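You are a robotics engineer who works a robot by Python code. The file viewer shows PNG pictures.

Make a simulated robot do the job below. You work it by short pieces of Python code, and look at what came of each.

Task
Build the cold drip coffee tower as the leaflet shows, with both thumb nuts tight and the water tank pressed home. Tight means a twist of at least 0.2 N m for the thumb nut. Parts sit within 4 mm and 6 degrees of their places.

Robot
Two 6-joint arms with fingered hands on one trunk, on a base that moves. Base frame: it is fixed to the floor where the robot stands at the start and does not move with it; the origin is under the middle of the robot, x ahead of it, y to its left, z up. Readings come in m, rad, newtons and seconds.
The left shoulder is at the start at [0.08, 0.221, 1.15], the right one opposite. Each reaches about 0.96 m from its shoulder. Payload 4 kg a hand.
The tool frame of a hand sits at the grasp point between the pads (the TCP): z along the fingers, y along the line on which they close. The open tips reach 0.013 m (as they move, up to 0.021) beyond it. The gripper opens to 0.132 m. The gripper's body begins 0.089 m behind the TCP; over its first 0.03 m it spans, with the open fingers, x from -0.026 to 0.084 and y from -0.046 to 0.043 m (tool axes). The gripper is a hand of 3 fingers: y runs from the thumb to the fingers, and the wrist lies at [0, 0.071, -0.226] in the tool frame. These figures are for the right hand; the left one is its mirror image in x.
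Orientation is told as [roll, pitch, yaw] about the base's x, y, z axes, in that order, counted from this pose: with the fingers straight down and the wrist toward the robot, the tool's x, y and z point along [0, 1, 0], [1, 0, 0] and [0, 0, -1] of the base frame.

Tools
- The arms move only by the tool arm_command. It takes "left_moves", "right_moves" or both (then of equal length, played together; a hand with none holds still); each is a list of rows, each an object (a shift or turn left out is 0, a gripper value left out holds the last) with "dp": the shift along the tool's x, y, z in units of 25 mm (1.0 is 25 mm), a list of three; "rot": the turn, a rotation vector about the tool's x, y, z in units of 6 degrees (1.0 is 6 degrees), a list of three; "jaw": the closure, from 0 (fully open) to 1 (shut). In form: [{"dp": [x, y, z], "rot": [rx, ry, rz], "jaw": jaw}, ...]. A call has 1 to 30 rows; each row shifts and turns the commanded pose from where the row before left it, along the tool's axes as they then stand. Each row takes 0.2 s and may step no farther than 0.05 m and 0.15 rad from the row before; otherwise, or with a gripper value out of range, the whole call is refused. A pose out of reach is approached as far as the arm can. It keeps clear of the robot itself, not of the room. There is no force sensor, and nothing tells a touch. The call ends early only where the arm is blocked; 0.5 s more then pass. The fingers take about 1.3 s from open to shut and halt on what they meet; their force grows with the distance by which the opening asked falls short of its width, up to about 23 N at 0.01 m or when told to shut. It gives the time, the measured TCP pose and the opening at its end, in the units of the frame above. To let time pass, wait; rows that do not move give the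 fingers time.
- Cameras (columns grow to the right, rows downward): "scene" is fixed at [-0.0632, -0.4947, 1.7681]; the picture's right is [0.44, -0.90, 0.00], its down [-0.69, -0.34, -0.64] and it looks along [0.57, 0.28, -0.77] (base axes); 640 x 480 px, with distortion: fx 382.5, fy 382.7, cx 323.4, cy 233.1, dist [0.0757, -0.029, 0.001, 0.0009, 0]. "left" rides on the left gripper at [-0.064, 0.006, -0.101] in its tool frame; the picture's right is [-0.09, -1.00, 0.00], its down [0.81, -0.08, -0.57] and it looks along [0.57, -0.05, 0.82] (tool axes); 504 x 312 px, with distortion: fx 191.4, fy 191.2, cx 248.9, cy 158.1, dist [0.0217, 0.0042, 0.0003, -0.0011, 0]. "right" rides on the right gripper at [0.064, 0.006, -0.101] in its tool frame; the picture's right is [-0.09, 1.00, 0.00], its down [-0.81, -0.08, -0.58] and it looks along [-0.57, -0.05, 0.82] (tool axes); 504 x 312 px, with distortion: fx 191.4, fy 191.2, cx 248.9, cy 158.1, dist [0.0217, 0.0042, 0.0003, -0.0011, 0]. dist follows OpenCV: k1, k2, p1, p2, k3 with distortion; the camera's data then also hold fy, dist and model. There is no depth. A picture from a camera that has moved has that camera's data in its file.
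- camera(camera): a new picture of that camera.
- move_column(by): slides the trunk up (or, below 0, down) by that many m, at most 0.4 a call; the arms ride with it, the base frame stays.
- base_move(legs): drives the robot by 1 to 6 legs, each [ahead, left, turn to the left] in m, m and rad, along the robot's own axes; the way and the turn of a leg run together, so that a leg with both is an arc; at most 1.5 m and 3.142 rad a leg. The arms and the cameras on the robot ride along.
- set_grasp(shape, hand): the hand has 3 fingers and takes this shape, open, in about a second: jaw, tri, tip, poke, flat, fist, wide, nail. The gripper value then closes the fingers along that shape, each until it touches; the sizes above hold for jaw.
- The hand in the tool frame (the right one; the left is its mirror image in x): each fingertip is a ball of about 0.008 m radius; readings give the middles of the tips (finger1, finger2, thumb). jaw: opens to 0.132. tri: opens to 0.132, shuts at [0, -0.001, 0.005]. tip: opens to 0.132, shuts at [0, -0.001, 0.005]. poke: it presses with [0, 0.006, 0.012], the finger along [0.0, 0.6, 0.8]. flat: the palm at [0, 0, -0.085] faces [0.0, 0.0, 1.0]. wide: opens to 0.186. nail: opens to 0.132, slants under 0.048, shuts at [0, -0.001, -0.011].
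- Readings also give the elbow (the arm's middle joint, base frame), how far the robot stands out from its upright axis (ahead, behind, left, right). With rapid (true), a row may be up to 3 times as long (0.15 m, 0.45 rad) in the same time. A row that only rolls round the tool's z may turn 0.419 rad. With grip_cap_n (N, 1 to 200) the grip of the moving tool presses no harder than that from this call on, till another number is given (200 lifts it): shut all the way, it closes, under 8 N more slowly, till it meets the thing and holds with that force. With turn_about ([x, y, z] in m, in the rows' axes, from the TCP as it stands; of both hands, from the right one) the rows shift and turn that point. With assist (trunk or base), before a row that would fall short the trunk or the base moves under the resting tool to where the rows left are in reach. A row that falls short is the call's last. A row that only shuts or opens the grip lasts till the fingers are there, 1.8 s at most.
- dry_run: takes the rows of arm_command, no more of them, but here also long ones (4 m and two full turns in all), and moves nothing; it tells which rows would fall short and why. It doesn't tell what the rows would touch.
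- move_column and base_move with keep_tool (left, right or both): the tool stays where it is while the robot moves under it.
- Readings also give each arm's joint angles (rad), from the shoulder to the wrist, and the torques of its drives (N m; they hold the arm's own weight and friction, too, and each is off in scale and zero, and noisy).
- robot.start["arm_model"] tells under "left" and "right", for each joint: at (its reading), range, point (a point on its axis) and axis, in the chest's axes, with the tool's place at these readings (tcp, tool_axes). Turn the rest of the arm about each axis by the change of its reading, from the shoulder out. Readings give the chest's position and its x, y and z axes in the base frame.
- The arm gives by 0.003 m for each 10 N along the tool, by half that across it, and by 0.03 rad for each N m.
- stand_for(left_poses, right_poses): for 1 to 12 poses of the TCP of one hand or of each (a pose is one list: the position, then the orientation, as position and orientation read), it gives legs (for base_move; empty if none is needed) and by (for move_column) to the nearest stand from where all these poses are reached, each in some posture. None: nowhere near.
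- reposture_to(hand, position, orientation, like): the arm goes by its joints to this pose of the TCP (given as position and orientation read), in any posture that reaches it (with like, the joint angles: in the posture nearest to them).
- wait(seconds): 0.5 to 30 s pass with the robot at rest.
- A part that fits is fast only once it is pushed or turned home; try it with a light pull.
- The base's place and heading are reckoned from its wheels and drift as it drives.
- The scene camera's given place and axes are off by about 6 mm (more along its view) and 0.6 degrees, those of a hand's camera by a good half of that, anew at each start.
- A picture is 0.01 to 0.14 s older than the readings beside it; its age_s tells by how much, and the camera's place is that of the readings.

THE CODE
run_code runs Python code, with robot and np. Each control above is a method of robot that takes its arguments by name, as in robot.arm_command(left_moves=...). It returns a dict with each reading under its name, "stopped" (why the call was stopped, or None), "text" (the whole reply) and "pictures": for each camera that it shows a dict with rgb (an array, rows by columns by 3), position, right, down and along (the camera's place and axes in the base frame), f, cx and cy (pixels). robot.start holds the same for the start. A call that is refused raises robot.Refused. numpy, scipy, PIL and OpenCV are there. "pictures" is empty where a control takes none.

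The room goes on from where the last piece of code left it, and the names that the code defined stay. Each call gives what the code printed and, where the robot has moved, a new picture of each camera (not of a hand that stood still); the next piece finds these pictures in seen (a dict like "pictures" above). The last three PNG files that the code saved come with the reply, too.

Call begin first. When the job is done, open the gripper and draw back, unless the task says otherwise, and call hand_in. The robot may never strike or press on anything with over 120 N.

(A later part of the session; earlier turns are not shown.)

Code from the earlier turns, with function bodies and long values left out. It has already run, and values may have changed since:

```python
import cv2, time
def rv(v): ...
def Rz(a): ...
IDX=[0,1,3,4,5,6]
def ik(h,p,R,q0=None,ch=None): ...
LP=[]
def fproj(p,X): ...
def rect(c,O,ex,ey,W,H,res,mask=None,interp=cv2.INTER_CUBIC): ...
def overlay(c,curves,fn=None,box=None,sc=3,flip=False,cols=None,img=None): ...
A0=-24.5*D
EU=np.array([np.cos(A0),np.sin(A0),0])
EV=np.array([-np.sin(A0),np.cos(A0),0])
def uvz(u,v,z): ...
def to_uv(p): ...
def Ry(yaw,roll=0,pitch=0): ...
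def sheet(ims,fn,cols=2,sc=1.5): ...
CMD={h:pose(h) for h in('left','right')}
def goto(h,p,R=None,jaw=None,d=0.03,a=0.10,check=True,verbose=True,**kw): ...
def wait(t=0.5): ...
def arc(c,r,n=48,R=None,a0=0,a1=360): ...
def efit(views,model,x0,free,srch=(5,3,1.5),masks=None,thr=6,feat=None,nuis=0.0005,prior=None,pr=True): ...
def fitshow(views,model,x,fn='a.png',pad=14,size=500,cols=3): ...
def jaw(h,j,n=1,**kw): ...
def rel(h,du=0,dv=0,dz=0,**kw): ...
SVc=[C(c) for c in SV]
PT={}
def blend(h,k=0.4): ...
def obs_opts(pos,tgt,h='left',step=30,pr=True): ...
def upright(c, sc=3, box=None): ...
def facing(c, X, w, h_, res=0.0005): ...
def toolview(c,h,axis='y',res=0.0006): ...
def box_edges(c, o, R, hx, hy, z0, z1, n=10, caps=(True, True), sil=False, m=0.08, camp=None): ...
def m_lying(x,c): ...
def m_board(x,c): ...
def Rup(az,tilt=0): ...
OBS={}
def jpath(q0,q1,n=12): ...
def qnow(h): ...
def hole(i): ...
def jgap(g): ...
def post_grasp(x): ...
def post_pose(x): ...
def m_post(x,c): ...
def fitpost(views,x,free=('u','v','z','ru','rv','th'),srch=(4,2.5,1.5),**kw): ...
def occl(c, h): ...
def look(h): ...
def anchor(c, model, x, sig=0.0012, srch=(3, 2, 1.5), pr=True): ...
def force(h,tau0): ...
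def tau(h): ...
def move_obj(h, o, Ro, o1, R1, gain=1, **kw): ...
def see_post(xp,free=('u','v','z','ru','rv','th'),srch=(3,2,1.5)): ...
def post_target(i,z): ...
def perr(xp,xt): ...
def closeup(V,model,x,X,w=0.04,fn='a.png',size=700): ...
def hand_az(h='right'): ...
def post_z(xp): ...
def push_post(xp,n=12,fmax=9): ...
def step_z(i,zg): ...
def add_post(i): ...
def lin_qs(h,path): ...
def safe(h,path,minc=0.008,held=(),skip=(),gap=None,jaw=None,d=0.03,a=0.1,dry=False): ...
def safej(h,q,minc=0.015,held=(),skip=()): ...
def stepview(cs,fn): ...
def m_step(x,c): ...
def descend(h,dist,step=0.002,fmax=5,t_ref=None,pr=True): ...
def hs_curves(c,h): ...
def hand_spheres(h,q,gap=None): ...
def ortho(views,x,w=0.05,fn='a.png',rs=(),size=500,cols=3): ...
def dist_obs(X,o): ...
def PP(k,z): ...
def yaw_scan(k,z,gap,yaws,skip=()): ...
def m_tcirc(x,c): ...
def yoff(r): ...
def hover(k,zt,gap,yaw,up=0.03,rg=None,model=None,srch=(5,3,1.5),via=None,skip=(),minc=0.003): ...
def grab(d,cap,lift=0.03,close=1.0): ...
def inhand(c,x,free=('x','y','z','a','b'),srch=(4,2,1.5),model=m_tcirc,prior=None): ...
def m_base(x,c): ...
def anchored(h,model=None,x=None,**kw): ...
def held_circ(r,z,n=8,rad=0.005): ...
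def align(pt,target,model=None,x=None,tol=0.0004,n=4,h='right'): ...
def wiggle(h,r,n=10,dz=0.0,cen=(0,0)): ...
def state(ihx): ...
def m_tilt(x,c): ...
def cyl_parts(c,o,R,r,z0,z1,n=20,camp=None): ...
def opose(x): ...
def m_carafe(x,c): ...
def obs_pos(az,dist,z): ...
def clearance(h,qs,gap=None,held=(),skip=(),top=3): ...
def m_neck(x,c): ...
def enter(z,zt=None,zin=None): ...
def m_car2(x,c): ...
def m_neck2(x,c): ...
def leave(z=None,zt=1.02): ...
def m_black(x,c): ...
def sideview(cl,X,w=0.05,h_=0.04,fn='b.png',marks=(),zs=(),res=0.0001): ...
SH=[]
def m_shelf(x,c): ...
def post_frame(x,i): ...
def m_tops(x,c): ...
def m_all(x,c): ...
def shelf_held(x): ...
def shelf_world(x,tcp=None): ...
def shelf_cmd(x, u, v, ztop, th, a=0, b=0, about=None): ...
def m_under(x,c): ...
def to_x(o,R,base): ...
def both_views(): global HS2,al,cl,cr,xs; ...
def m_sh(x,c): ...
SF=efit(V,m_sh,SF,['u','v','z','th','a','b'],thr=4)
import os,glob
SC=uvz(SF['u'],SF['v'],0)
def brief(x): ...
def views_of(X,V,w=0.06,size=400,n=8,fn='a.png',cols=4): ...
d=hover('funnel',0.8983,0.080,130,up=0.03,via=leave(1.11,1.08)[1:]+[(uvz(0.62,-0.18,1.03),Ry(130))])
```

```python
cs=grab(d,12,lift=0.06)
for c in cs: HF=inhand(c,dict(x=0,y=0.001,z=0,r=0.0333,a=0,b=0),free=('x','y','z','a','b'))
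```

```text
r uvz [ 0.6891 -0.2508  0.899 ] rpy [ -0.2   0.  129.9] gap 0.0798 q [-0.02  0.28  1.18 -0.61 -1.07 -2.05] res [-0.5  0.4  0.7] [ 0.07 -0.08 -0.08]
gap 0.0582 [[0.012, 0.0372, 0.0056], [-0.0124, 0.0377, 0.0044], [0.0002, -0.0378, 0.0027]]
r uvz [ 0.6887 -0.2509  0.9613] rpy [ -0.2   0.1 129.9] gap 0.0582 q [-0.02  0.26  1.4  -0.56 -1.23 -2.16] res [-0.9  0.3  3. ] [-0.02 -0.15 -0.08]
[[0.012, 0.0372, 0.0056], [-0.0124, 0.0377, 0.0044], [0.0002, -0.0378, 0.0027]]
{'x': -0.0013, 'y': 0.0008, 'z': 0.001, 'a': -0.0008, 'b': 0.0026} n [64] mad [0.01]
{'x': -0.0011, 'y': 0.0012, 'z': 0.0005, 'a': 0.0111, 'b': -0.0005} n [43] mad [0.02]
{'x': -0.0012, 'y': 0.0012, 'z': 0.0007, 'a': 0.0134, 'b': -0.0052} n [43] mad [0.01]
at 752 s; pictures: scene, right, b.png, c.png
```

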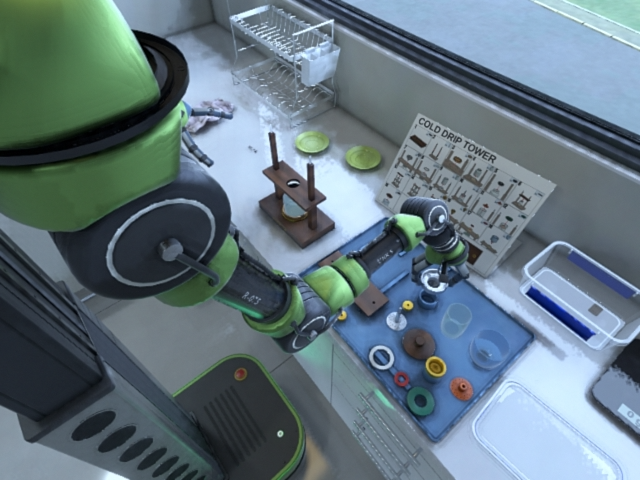

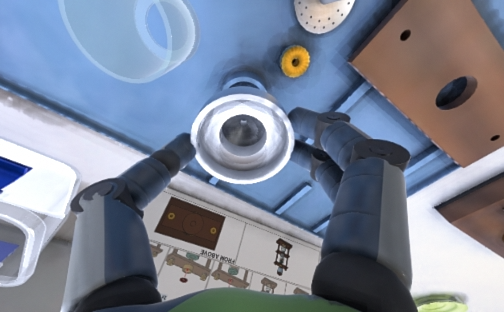

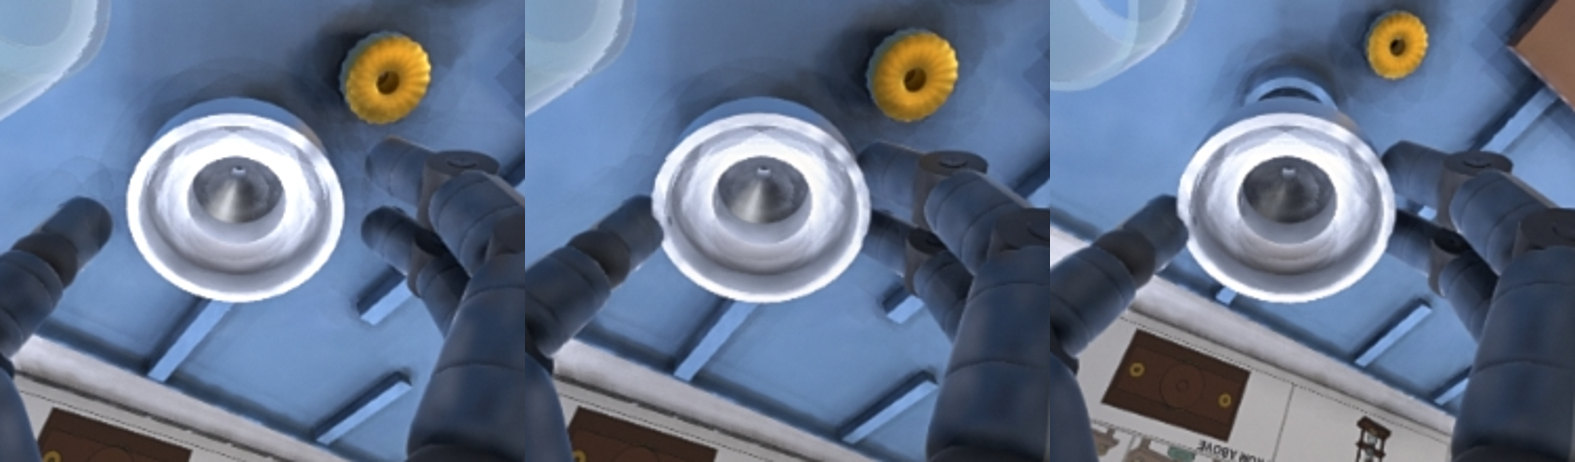

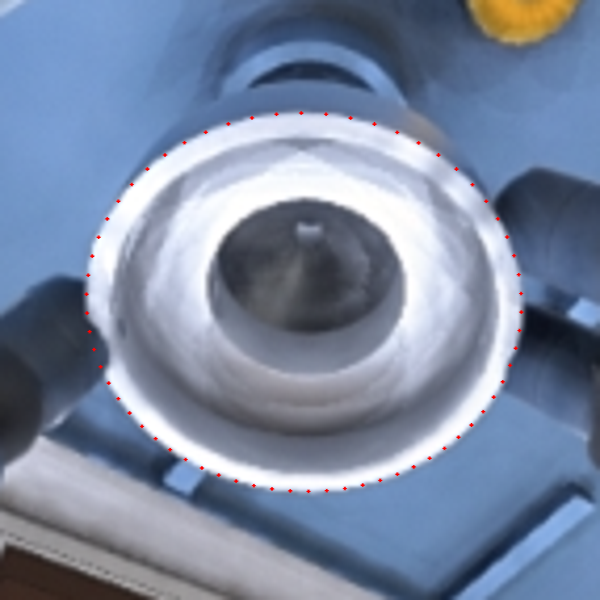

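```python
del OBS['t_funnel']; OBS['holderF']=('cyl',PP('funnel',0),0.024,0.85,0.885)
heldF=held_circ(0.029,0.007)+[((0,0,0.02),0.019),((0,0,0.04),0.005)]
p0=CMD['right'][0]
safe('right',[(p0+[0,0,0.06],Ry(130)),(uvz(0.56,-0.08,1.068),Ry(140))]+enter(1.068,1.068)[:-1]+[(SC+[0,0,1.068],Ry(150))],held=heldF,skip=('holderF',),d=0.025)
wait(0.6); a=anchored('right',m_sh,SF); HF=inhand(a,HF,free=('x','y','z','a','b'))
cl=look('left'); sideview(cl,SC+[0,0,1.03],0.07,0.06,'b.png',marks=(0,0.02),zs=(1.001,),res=0.00015);
```

```text
[('shelf', 'held', 0.022), ('postu-1', 'cam', 0.026), ('postu1', 'fing', 0.042)] margin 0.18
r uvz [0.6012 0.2198 1.0672] rpy [ -0.1   0.1 149.9] gap 0.0578 q [-0.89  0.63  1.14 -0.69 -1.62 -1.81] res [-0.2  1.3 -0.8] [ 0.02 -0.08 -0.14]
anchor right [-0.6  0.3 -0.1]
{'x': -0.0012, 'y': 0.0009, 'z': 0.0013, 'a': -0.0163, 'b': 0.0016} n [35] mad [0.07]
picture right = [-0.8226 -0.5686  0.    ]
at 760 s; pictures: scene, right, c.png, b.png
```

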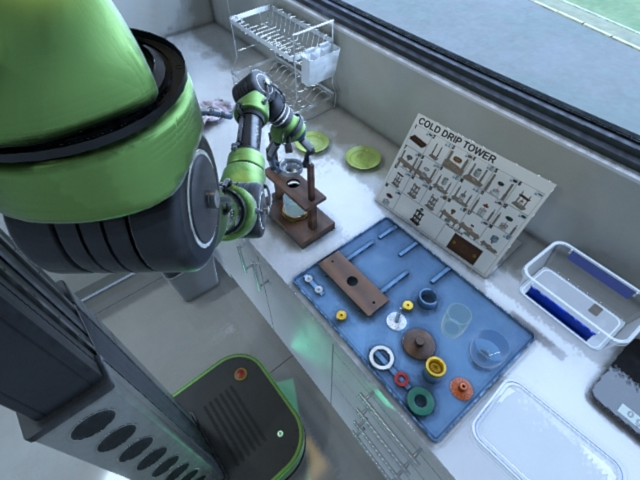

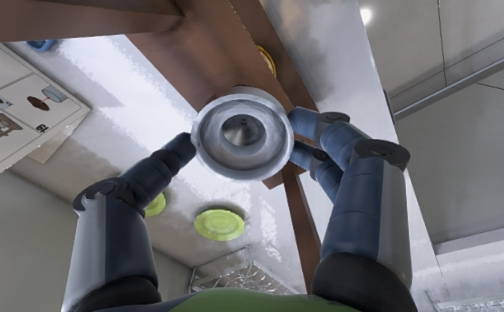

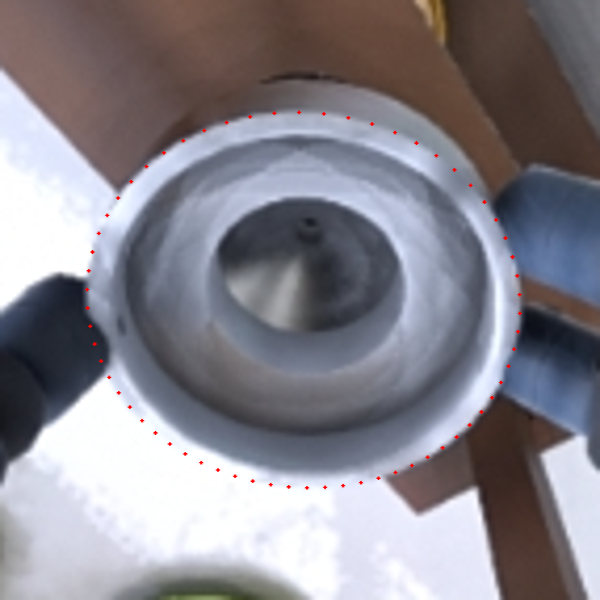

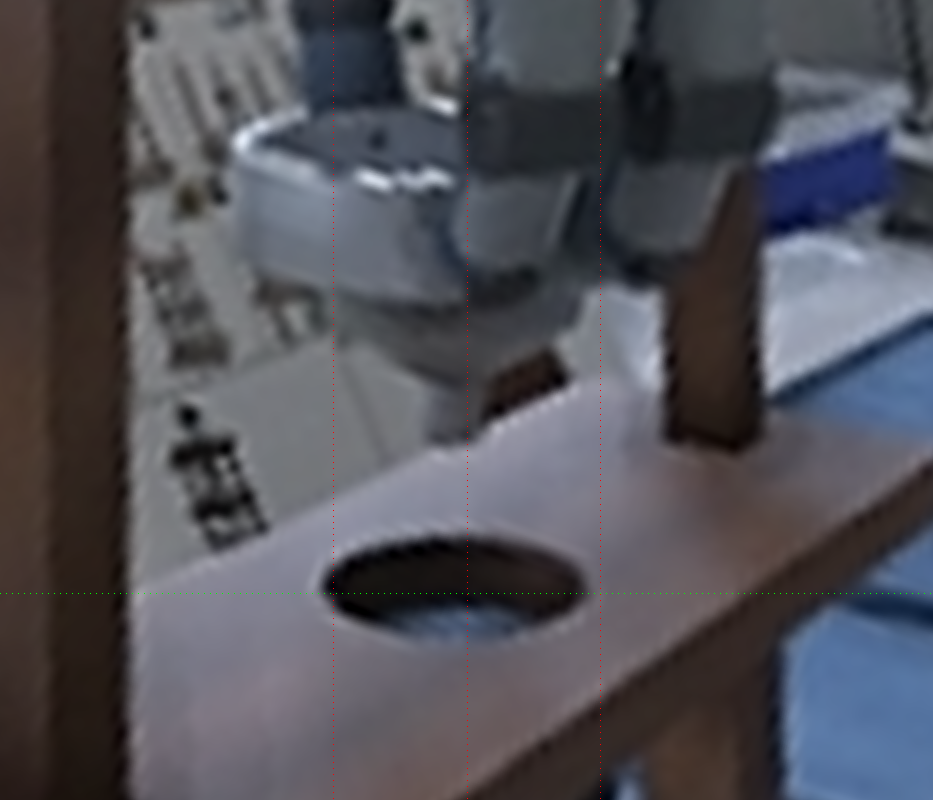

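```python
ptF=np.array([-0.0008,0.0012,0.0005])
rel('right',0,0,-0.028,d=0.01,verbose=False)
a=align(ptF,SC+[0,0,1.039],m_sh,SF,n=3); t0=tau('right')
cl=look('left'); im1=sideview(cl,SC+[0,0,1.02],0.06,0.04,None,marks=(0,0.02),zs=(1.001,),res=0.00015)
ok=descend('right',0.03,0.003,2.5,t0); print(ok)
cl=look('left'); im2=sideview(cl,SC+[0,0,1.02],0.06,0.04,None,marks=(0,0.02),zs=(1.001,),res=0.00015); sheet([im1,im2],'b.png',2,1)
HF2=inhand(look('right'),HF,free=('x','y','z','a','b'))
```

```text
anchor right [-0.1 -0.2  0.8]
err [ 0.08 -2.33 -0.45]
anchor right [ 0.7  0.8 -0.1]
err [ 0.08  0.6  -0.47]
anchor right [ 0.9  0.3 -0.7]
err [ 0.7   0.34 -1.17]
picture right = [-0.8225 -0.5687  0.    ]
down 3.0 z 1.0361 F [-0.7 -0.1  0.2] res [0.9 1.2 1.2]
down 6.0 z 1.0328 F [-0.7 -0.2  0.3] res [1.  0.7 0.9]
down 9.0 z 1.0288 F [-0.7 -0.2  0.3] res [ 0.1  0.9 -0.1]
down 12.0 z 1.0258 F [-0.2 -0.2 -0.1] res [ 0.5  0.2 -0.1]
down 15.0 z 1.0232 F [-0.1 -0.1 -0.5] res [0.9 1.6 0.3]
down 18.0 z 1.0212 F [-0.7 -0.2  0. ] res [0.7 0.4 1.3]
down 21.0 z 1.0165 F [ 0.  -0.1 -1.1] res [ 0.6  0.5 -0.4]
down 24.0 z 1.0168 F [-0.6 -0.5 -4.1] res [0.4 0.5 2.9]
False
picture right = [-0.8222 -0.5692  0.    ]
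{'x': -0.0011, 'y': 0.0008, 'z': 0.0008, 'a': -0.0115, 'b': 0.0003} n [39] mad [0.1]
at 774 s; pictures: scene, right, b.png, c.png
```

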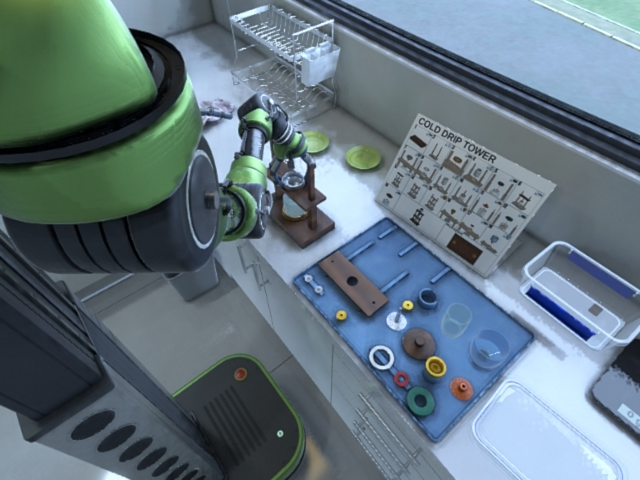

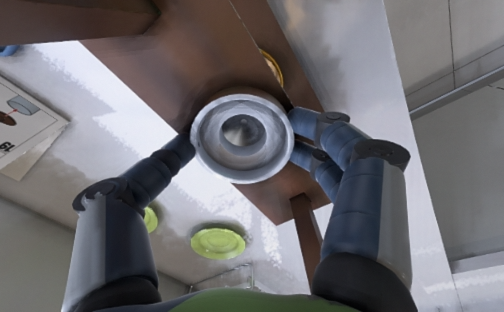

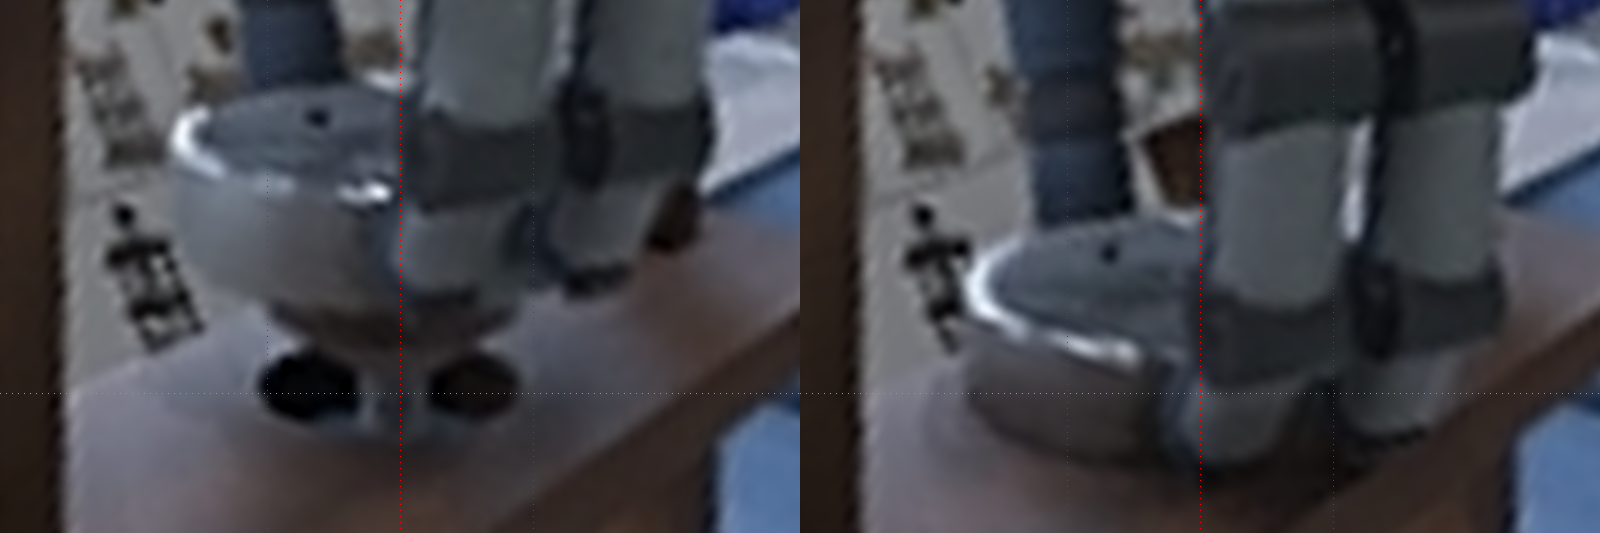

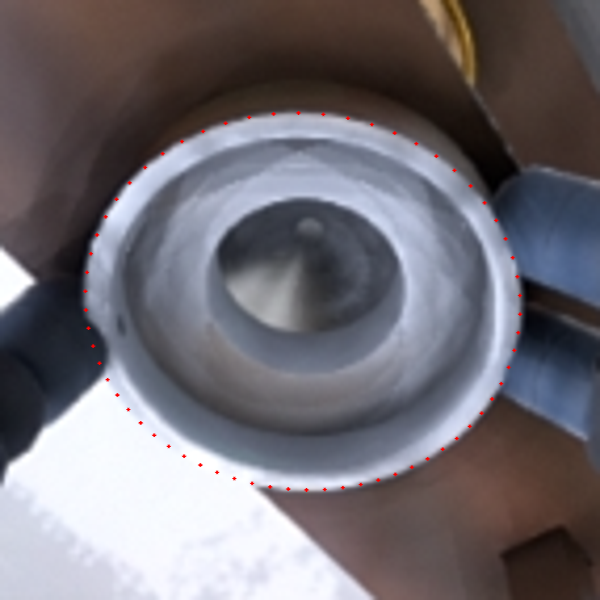

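```python
rel('right',0,0,0.001,verbose=False); jaw('right',jgap(0.085),2); blend('right',0.6)
rel('right',0,0,0.02,d=0.01,verbose=False); wait(0.6); V=[anchored('right',m_sh,SF)]
rel('right',0,0,0.025,d=0.015,verbose=False); wait(0.6); V.append(anchored('right',m_sh,SF))
rel('right',-0.04,0,0.0,d=0.015,verbose=False); wait(0.6); V.append(anchored('right',m_sh,SF))
rel('right',-0.04,-0.01,0.0,d=0.015,verbose=False); wait(0.6); V.append(anchored('right',m_sh,SF))
FU=efit(V,m_tilt,dict(u=SF['u'],v=SF['v'],z=1.016,r=0.0333,a=0,b=0),['u','v','z','r','a','b'],srch=(3,2,1.5),thr=4,nuis=0.0002); fitshow(V,m_tilt,FU,'a.png',size=450,cols=4); VFU=V
cl=look('left'); sideview(cl,SC+[0,0,1.0],0.06,0.04,'b.png',marks=(0,0.0333),zs=(1.001,),res=0.00015);
FI=efit(V,m_tilt,dict(FU,r=0.0295),['u','v','r'],srch=(2,1.5),thr=4,nuis=0.0002); fitshow(V,m_tilt,FI,'c.png',size=450,cols=4)
```

```text
gap 0.0861 [[0.0121, 0.0506, 0.0047], [-0.0117, 0.0525, 0.0057], [0.0001, -0.0521, 0.0037]]
anchor right [ 0.1 -0.5  0.6]
anchor right [ 0.  -1.   0.6]
anchor right [ 0.7 -0.3 -0.7]
anchor right [ 0.6  0.5 -0.9]
{'u': 0.6028, 'v': 0.2197, 'z': 1.0161, 'r': 0.033, 'a': 0.0027, 'b': -0.0064} n [61, 63, 46, 38] mad [0.1, 0.12, 0.13, 0.12]
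picture right = [-0.8224 -0.569   0.    ]
{'u': 0.6028, 'v': 0.2194, 'r': 0.0295} n [64, 64, 52, 33] mad [0.13, 0.14, 0.15, 0.14]
at 783 s; pictures: scene, right, a.png, b.png, c.png
```

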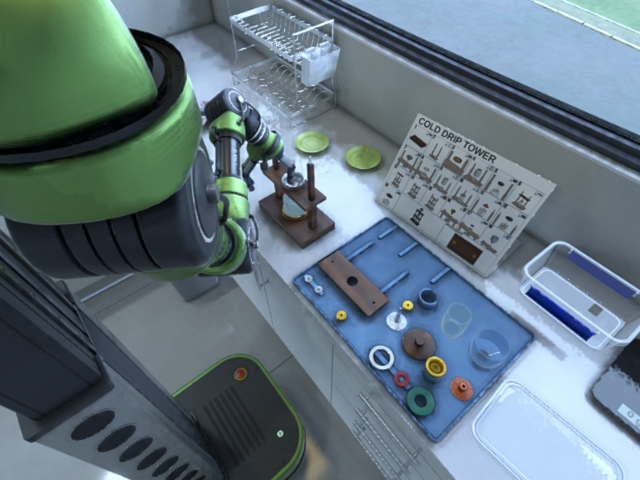

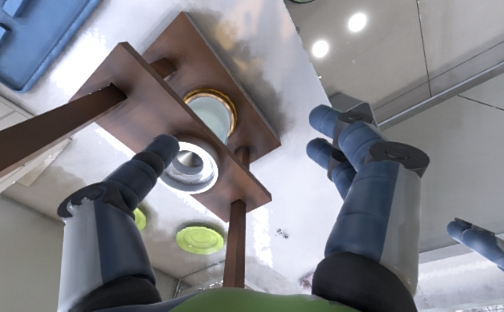

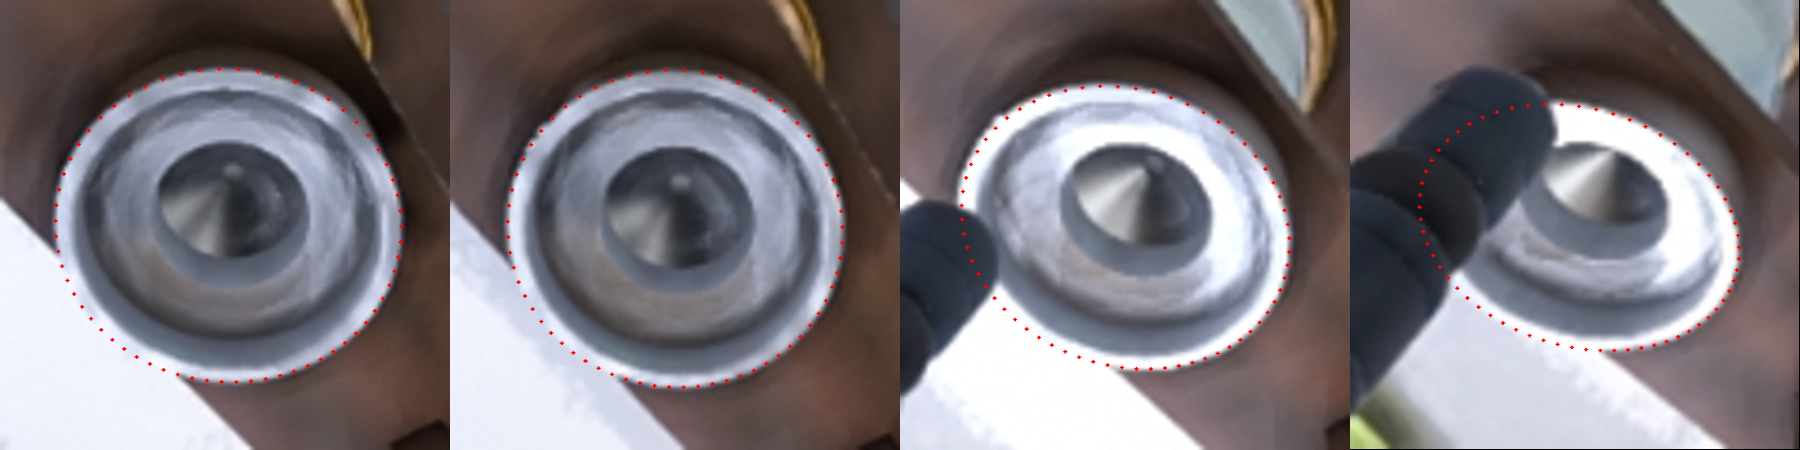

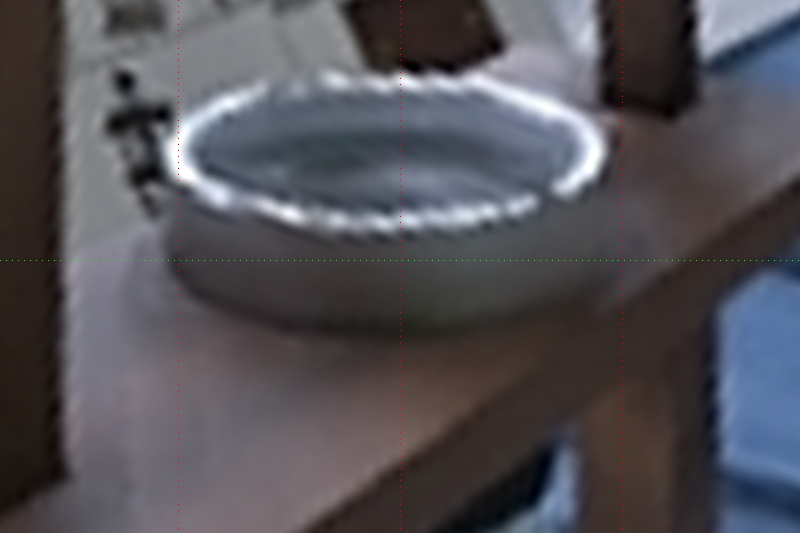

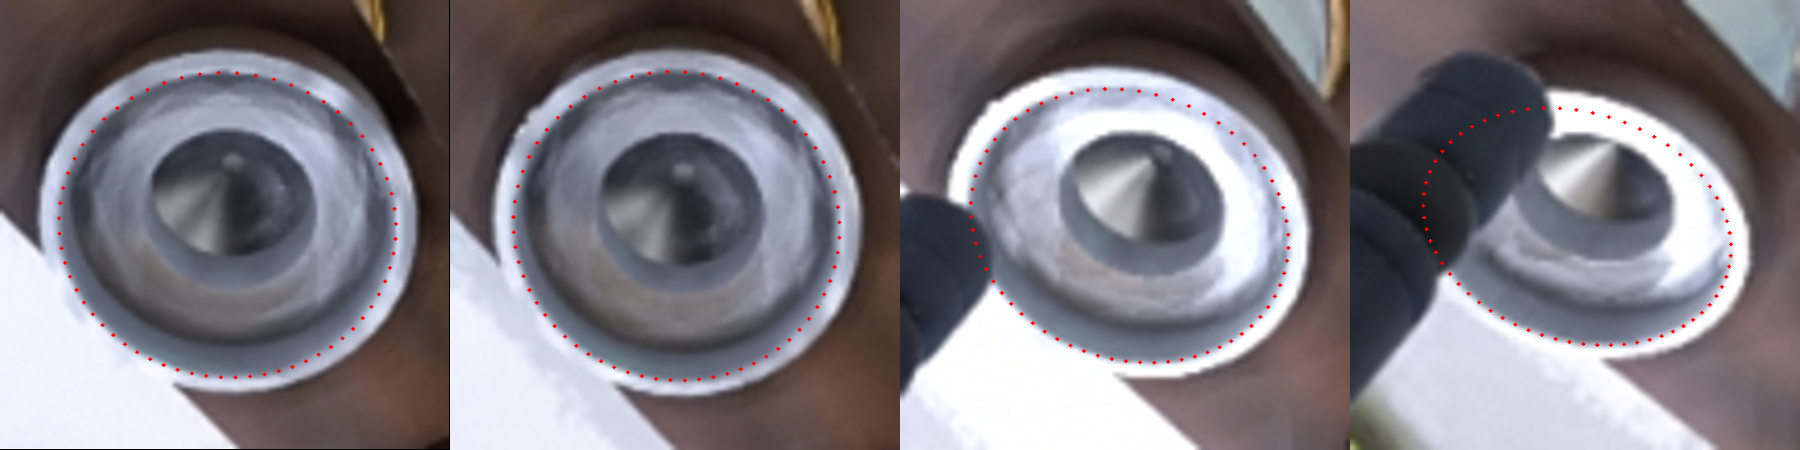

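```python
FU['a']=FU['b']=0; FC=uvz(0.6028,0.2195,0)
OBS['funnel']=('cyl',FC,0.033,1.0,1.016)
views_of(PP('white',0.862),SVc+SH,0.05)
yaw_scan('white',0.868,0.07,range(90,171,10))
for k in('white','red','green'): print(k,brief(PT[k]))
```

```text
90 ok 0.54 [('t_red', 'tip', -0.002), ('t_rim', 'tip', 0.015), ('t_green', 'dip', 0.038)]
100 ok 0.65 [('t_red', 'tip', 0.0), ('t_rim', 'tip', 0.008), ('t_valve', 'knuckle', 0.036)]
110 ok 0.78 [('t_rim', 'tip', 0.002), ('t_red', 'tip', 0.005), ('t_valve', 'knuckle', 0.031)]
120 ok 0.89 [('t_rim', 'tip', -0.002), ('t_red', 'tip', 0.012), ('t_lid', 'dip', 0.027)]
130 ok 0.87 [('t_rim', 'tip', -0.003), ('t_red', 'tip', 0.019), ('t_lid', 'dip', 0.02)]
140 ok 0.65 [('t_rim', 'tip', -0.002), ('t_lid', 'dip', 0.015), ('t_red', 'tip', 0.026)]
150 ok 0.38 [('t_rim', 'tip', -0.001), ('t_lid', 'dip', 0.011), ('t_red', 'tip', 0.034)]
160 ok 0.08 [('t_rim', 'tip', -0.003), ('t_lid', 'dip', 0.01), ('t_knob', 'dip', 0.032)]
170 FAIL 0.0 [('t_rim', 'tip', -0.005), ('t_lid', 'dip', 0.016), ('t_filt', 'dip', 0.036)]
white {'u': 0.4835, 'v': -0.2834, 'z': 0.8639, 'r': 0.0292}
red {'u': 0.4827, 'v': -0.3486, 'z': 0.8646, 'r': 0.016}
green {'u': 0.4798, 'v': -0.4076, 'z': 0.8654, 'r': 0.0296}
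at 783 s; pictures: a.png
```

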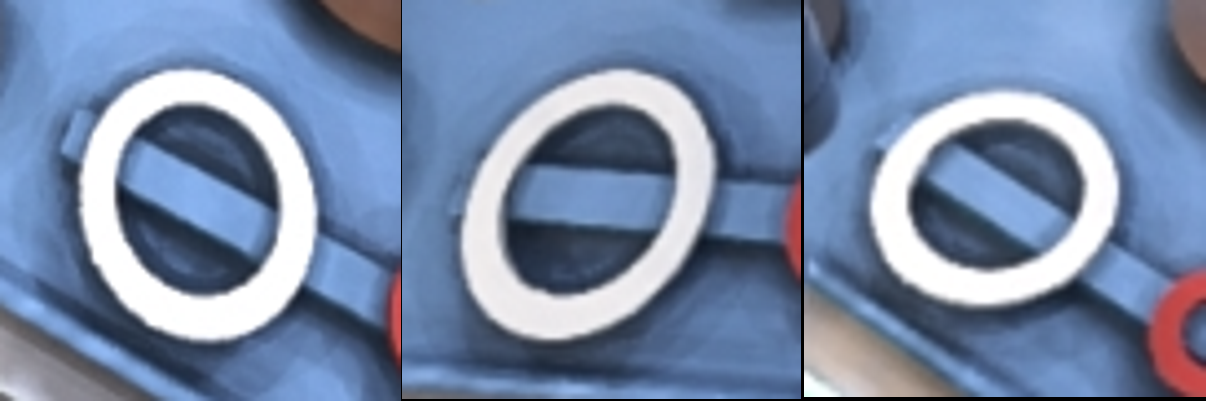

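```python
def survey(k,poses,via=None,gap=0.11,minc=0.008):
    V=[]
    for i,(du,dv,z,yaw) in enumerate(poses):
        safe('right',((via or []) if i==0 else [])+[(PP(k,z)+uvz(du,dv,0),Ry(yaw))],jaw=jgap(gap),gap=gap,minc=minc); wait(0.6); V.append(look('right'))
    return V
def m_ring(x,c):
    R=Rz(A0)@rv([x.get('a',0),x.get('b',0),0]); o=uvz(x['u'],x['v'],x['z']); return [arc(o,x['r'],48,R),arc(o,x['ri'],36,R)]
V=survey('white',[(0,0.06,0.93,133),(0.0,0,0.93,133),(-0.05,-0.05,0.92,133),(-0.01,-0.01,0.90,133)],via=[(uvz(0.49,0.03,1.085),Ry(150)),(uvz(0.50,-0.15,1.0),Ry(133))],gap=0.10)
WH=efit(V,m_ring,dict(PT['white'],ri=0.020,a=0,b=0),['u','v','z','r','ri','a','b'],thr=4); fitshow(V,m_ring,WH,'a.png',pad=25,size=450,cols=4); VW=V; print(WH['_off'].round(4))
```

```text
[('postu-1', 'knuckle', 0.016), ('t_stem', 'tip', 0.047), ('shelf', 'tip', 0.049)] margin 0.19
r uvz [ 0.4853 -0.2226  0.9308] rpy [  0.   -0.1 132.9] gap 0.0988 q [-0.13 -0.29  1.91 -0.59 -1.23 -2.09] res [1.8 0.8 0.8] [ 0.08  0.08 -0.1 ]
[('t_valve', 'tip', 0.036), ('t_white', 'tip', 0.054), ('t_lid', 'tip', 0.056)] margin 0.66
r uvz [ 0.4851 -0.2842  0.9327] rpy [ -0.1  -0.2 132.9] gap 0.0988 q [ 0.09 -0.29  1.91 -0.5  -1.12 -2.3 ] res [ 1.6 -0.8  2.7] [ 0.21  0.11 -0.1 ]
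[('t_valve', 'tip', 0.031), ('t_green', 'tip', 0.042), ('t_red', 'tip', 0.044)] margin 0.49
r uvz [ 0.4335 -0.3327  0.9201] rpy [ -0.1   0.2 132.8] gap 0.0988 q [ 0.32 -0.4   1.96 -0.39 -0.96 -2.51] res [-0.   0.7  0.1] [-0.09 -0.16 -0.21]
[('t_valve', 'dip', 0.025), ('t_red', 'tip', 0.027), ('t_rim', 'tip', 0.029)] margin 0.57
r uvz [ 0.4739 -0.2927  0.9003] rpy [  0.    0.2 132.9] gap 0.0988 q [ 0.12 -0.31  1.84 -0.52 -1.01 -2.28] res [0.4 0.7 0.3] [-0.13 -0.12 -0.1 ]
{'u': 0.4845, 'v': -0.284, 'z': 0.8631, 'r': 0.0293, 'ri': 0.0209, 'a': -0.0007, 'b': -0.0055} n [84, 84, 84, 84] mad [0.11, 0.01, 0.11, 0.11]
[[-0.      0.      0.0002]
 [ 0.     -0.0001  0.0002]
 [ 0.      0.0003 -0.0003]
 [-0.0001 -0.0002 -0.0001]]
at 793 s; pictures: scene, right, a.png
```

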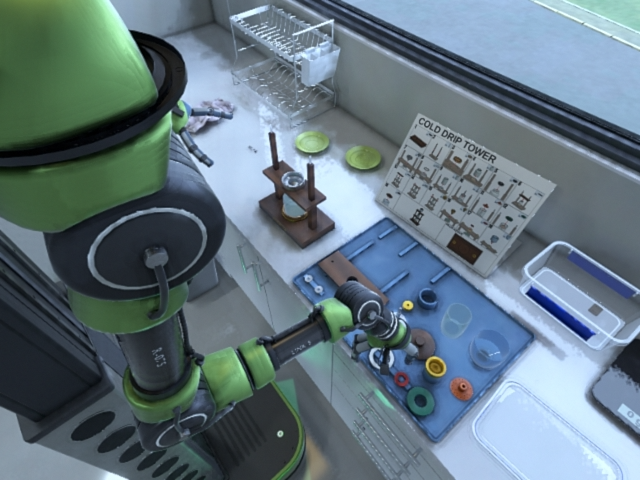

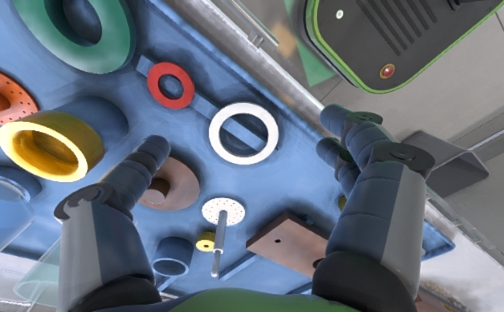

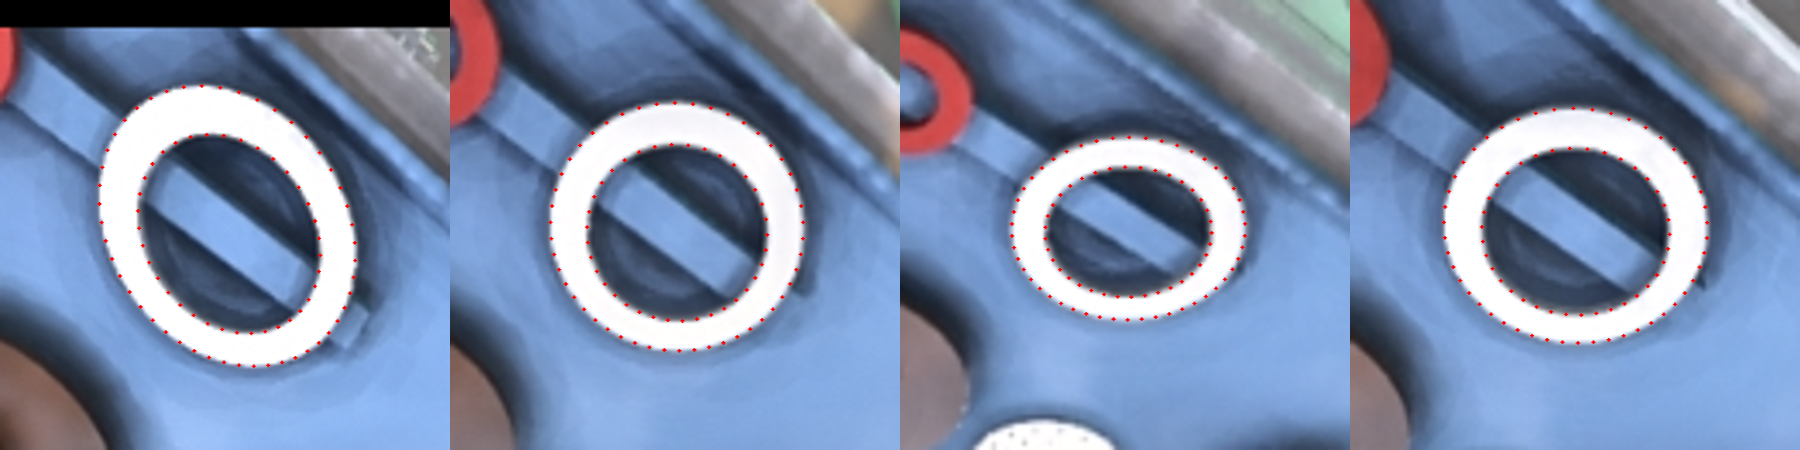

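```python
PT['white'].update(u=WH['u'],v=WH['v'],z=WH['z'],r=0.029)
def tipmap(V,x,z,yaw,gaps,w=0.06,size=600,fn='a.png',yo=0):
    ims=[]; res=2*w/size; R=Ry(yaw)
    for c in V:
        im=rect(c,uvz(x['u']+w,x['v']+w,z),-EV,-EU,size,size,res)[0].copy()
        for g in gaps:
            for tx,s_ in((0.012,1),(-0.012,1),(0,-1)):
                e=to_uv(R@[tx,s_*(g/2+0.008)-yo,0]); cv2.circle(im,(int(size/2-e[1]/res),int(size/2-e[0]/res)),int(0.008/res),(255,0,0),1); cv2.circle(im,(int(size/2-e[1]/res),int(size/2-e[0]/res)),2,(255,0,0),-1)
        ims.append(im)
    sheet(ims,fn,min(3,len(ims)),1)
tipmap([VW[0],VW[1],VW[3]],WH,0.859,128,(0.066,0.052),yo=0.001)
```

```text
at 793 s; pictures: a.png
```

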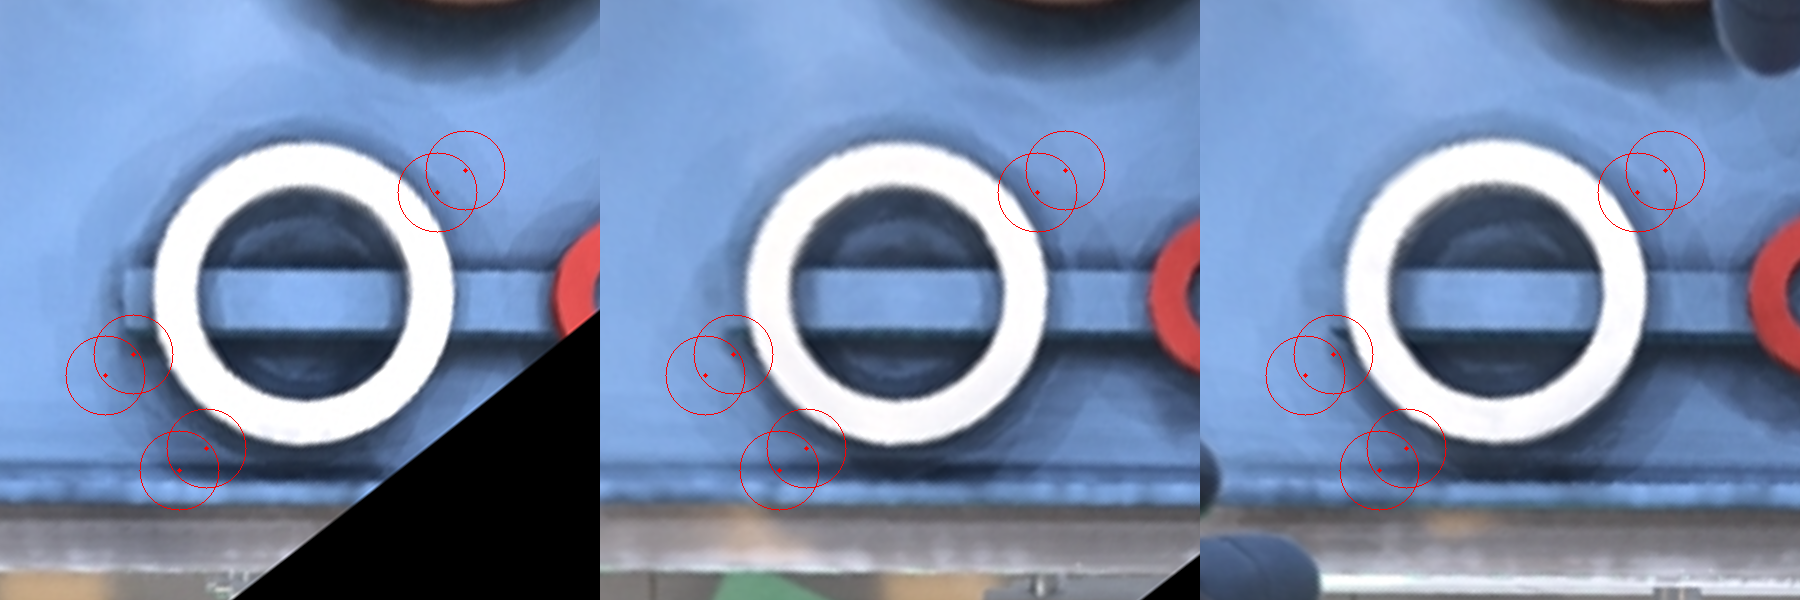

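```python
R=Ry(131); zt=0.8702
p=PP('white',zt+0.02)-R[:,1]*yoff(0.029)
safe('right',[(p,R)],jaw=jgap(0.065),gap=0.065,minc=0.003,skip=('t_white',),d=0.015); jaw('right',jgap(0.065),1); wait(0.6)
c=look('right'); x=efit([c],m_ring,dict(WH,a=0,b=0),['u','v'],thr=4); x2=efit([c],m_ring,dict(WH,a=0,b=0),['u','v','z'],thr=4)
d=uvz(x2['u'],x2['v'],x2['z']+0.0071)-R[:,1]*yoff(0.029)-c['tcp'][0]; print(to_uv(d)*1e3)
t0=tau('right')
goto('right',CMD['right'][0]+[d[0],d[1],0],verbose=False); goto('right',CMD['right'][0]+[0,0,d[2]],d=0.005); wait(0.5); c1=look('right'); print(force('right',t0))
def m_tring(x,c):
    R=rv([x.get('a',0),x.get('b',0),0]); o=np.array([x['x'],x['y'],x['z']]); return [arc(o,x['r'],48,R),arc(o,x['ri'],36,R)]
HW=inhand(c1,dict(x=0,y=0.001,z=0.007,r=WH['r'],ri=WH['ri'],a=0,b=0),free=('x','y','z'),model=m_tring)
```

```text
[('t_rim', 'tip', 0.019), ('t_red', 'tip', 0.027), ('counter', 'tip', 0.027)] margin 0.8
r uvz [ 0.4852 -0.2856  0.8892] rpy [  0.2   0.2 131.3] gap 0.0643 q [ 0.09 -0.28  1.78 -0.55 -1.03 -2.2 ] res [ 0.1 -0.8 -1. ] [-0.24  0.02  0.3 ]
gap 0.0641 [[0.0118, 0.0403, 0.0055], [-0.0112, 0.0397, 0.0058], [0.0008, -0.0412, 0.0041]]
{'u': 0.4845, 'v': -0.2841} n [82] mad [0.12]
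{'u': 0.4846, 'v': -0.284, 'z': 0.8627} n [82] mad [0.12]
[  0.4477   0.9974 -19.9703]
r uvz [ 0.485  -0.2841  0.8753] rpy [  0.3  -0.2 131.5] gap 0.0648 q [ 0.09 -0.26  1.72 -0.56 -1.   -2.18] res [-0.6  0.1  5.5] [0.08 0.36 0.41]
[  3.8   1.6 -13.7]
{'x': -0.0001, 'y': 0.0009, 'z': 0.0115} n [81] mad [0.12]
at 797 s; pictures: scene, right, c.png
```

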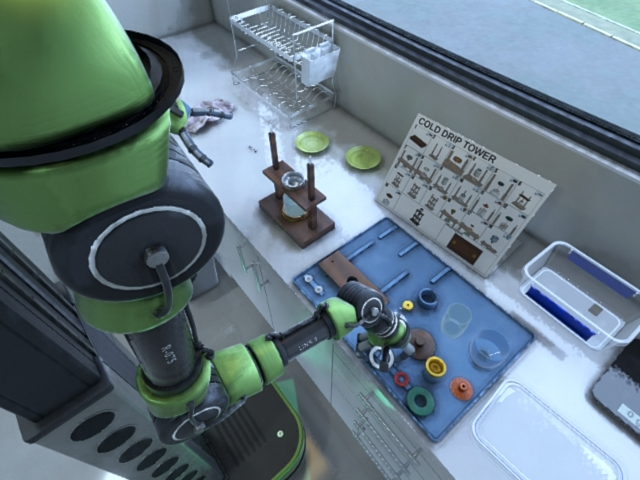

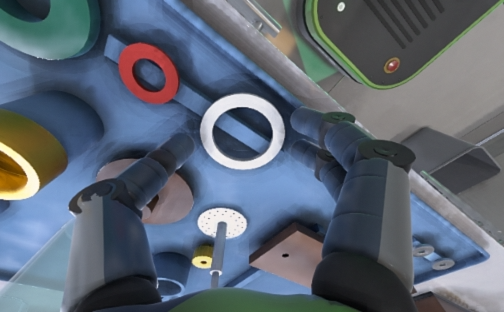

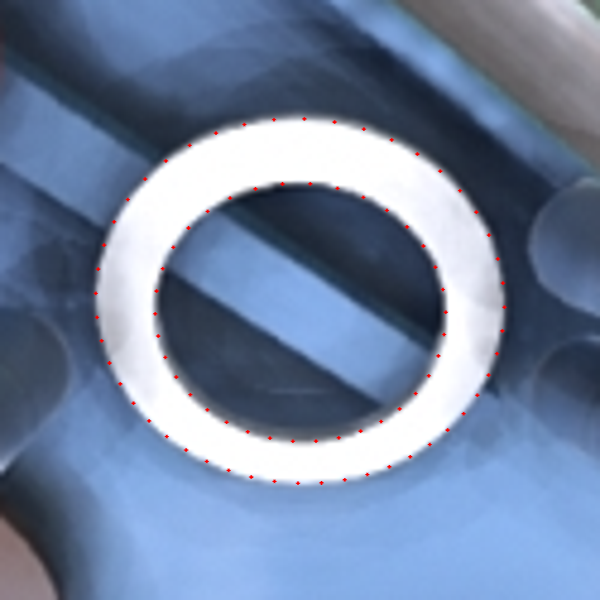

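```python
rel('right',0,0,0.03,d=0.015,verbose=False); blend('right')
a_,b_,r_=OBS['t_rim']; OBS['t_rim']=(np.r_[a_[:2],0.8595]-EU*0.001,np.r_[b_[:2],0.8595]-EU*0.001,0.003)
yaw_scan('white',0.870,0.064,range(30,91,10))
for yaw in(50,70,90,110):
    q,e=ik('right',PP('white',0.87),Ry(yaw),qnow('right')); print(yaw,q[IDX].round(2),round(e,4))
tipmap([VW[0],VW[1],VW[3]],WH,0.859,49,(0.064,0.052),yo=0.001)
```

```text
30 ok 0.0 [('t_rim', 'tip', -0.004), ('t_lid', 'dip', 0.021), ('t_red', 'tip', 0.029)]
40 ok 0.07 [('t_rim', 'tip', -0.001), ('t_red', 'tip', 0.024), ('t_lid', 'tip', 0.028)]
50 ok 0.14 [('t_rim', 'tip', 0.003), ('t_red', 'tip', 0.017), ('t_filt', 'dip', 0.032)]
60 ok 0.23 [('t_rim', 'tip', 0.008), ('t_red', 'tip', 0.011), ('t_filt', 'dip', 0.036)]
70 ok 0.32 [('t_red', 'tip', 0.005), ('t_rim', 'tip', 0.014), ('t_top', 'dip', 0.041)]
80 ok 0.42 [('t_red', 'tip', 0.002), ('t_rim', 'tip', 0.021), ('t_green', 'dip', 0.041)]
90 ok 0.53 [('t_red', 'tip', 0.001), ('t_rim', 'tip', 0.016), ('t_green', 'dip', 0.04)]
50 [ 0.06 -0.02  1.47 -0.57 -1.87 -0.98] 0.0
70 [ 0.03 -0.08  1.53 -0.66 -1.69 -1.25] 0.0
90 [ 0.02 -0.14  1.59 -0.7  -1.47 -1.51] 0.0
110 [ 0.03 -0.2   1.65 -0.68 -1.24 -1.79] 0.0
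at 798 s; pictures: scene, right, a.png
```

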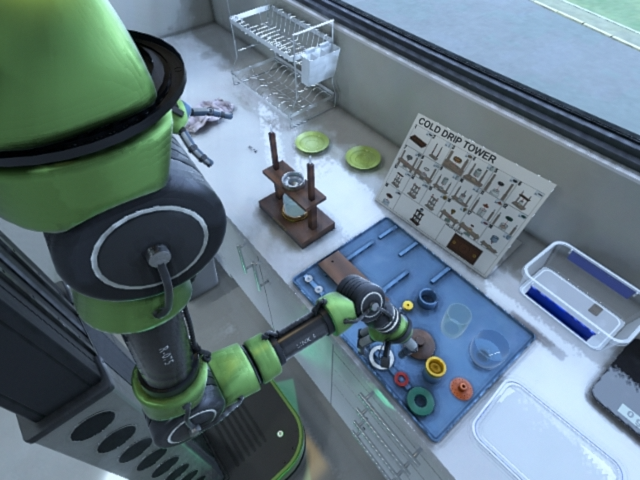

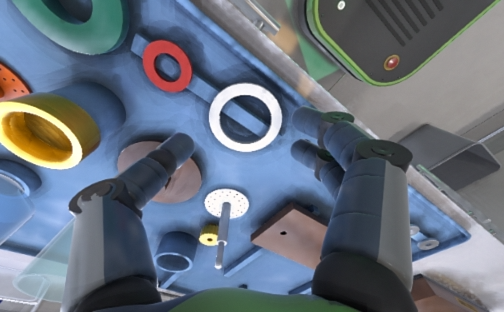

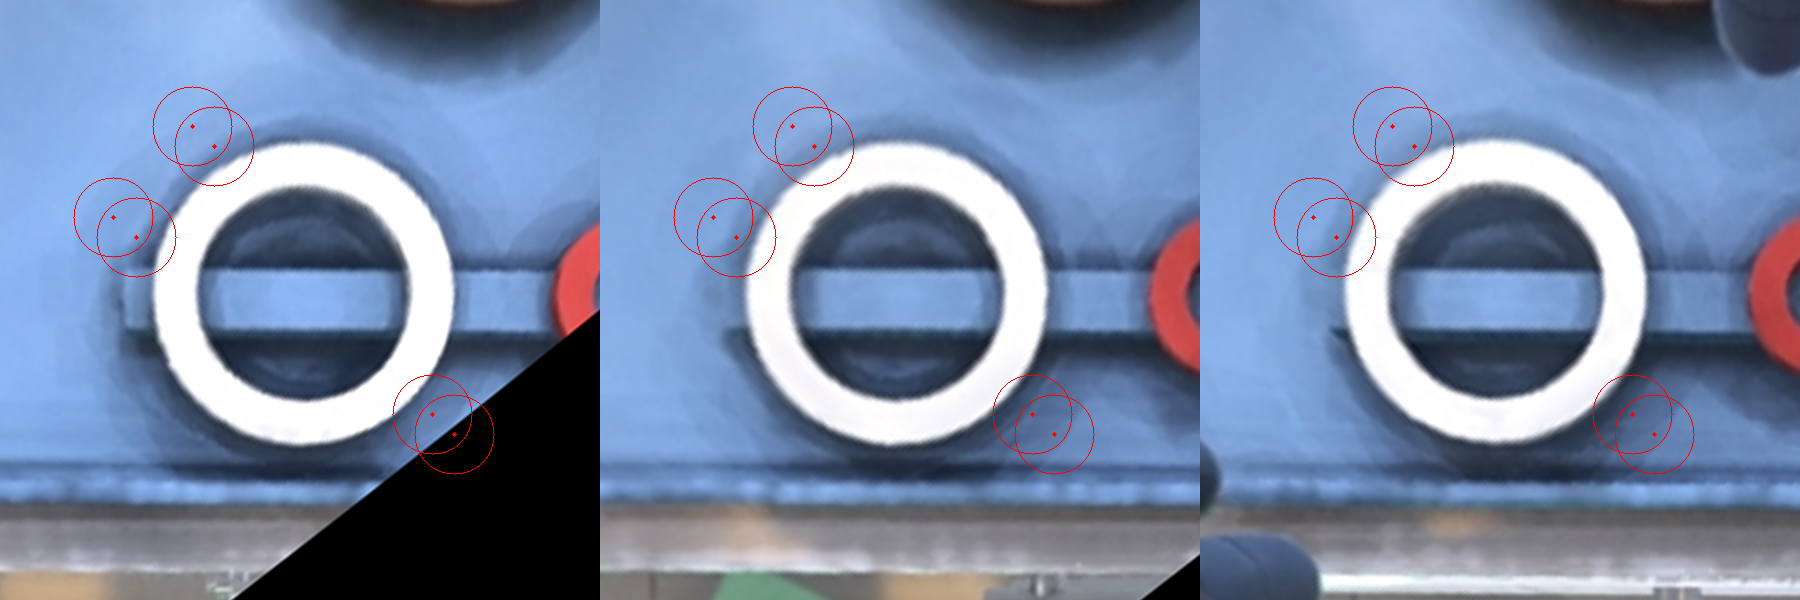

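```python
R=Ry(50); zt=0.8702
p=PP('white',zt+0.018)-R[:,1]*yoff(0.029)
safe('right',[(PP('white',0.9),Ry(110)),(PP('white',0.895),Ry(70)),(p,R)],gap=0.065,minc=0.003,skip=('t_white',),d=0.015); wait(0.6)
c=look('right'); x2=efit([c],m_ring,dict(WH,a=0,b=0),['u','v','z'],thr=4)
d=uvz(x2['u'],x2['v'],x2['z']+0.0071)-R[:,1]*yoff(0.029)-c['tcp'][0]; print(to_uv(d)*1e3)
goto('right',CMD['right'][0]+[d[0],d[1],0],verbose=False); wait(0.5); t0=tau('right')
descend('right',-d[2],-d[2]/5+1e-5,3,t0); c1=look('right')
HW=inhand(c1,dict(x=0,y=0.001,z=0.007,r=WH['r'],ri=WH['ri'],a=0,b=0),free=('x','y','z'),model=m_tring)
```

```text
[('t_rim', 'tip', 0.015), ('t_red', 'tip', 0.02), ('counter', 'tip', 0.025)] margin 0.1
r uvz [ 0.4838 -0.2858  0.8882] rpy [-0.1 -0.1 50.2] gap 0.0646 q [ 0.06 -0.04  1.55 -0.58 -1.91 -1.02] res [-0. -1.  0.] [ 0.01 -0.16  0.17]
{'u': 0.4847, 'v': -0.2851, 'z': 0.8632} n [83] mad [0.12]
[ -0.1542  -0.5252 -17.6879]
down 3.5 z 0.8845 F [0.2 0.3 1.6] res [ 0.1  0.8 -0.2]
down 7.1 z 0.8815 F [-0.2  0.3  1.1] res [-0.3  2.   0.4]
down 10.6 z 0.8777 F [0.2 0.5 1.3] res [ 0.8 -0.2  0.1]
down 14.2 z 0.873 F [-0.1  0.2  0.4] res [ 0.1  1.8 -1. ]
down 17.7 z 0.8709 F [0.4 0.2 0.8] res [1.8 1.3 0.4]
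{'x': -0.0002, 'y': 0.0004, 'z': 0.0072} n [80] mad [0.13]
at 810 s; pictures: scene, right, c.png
```

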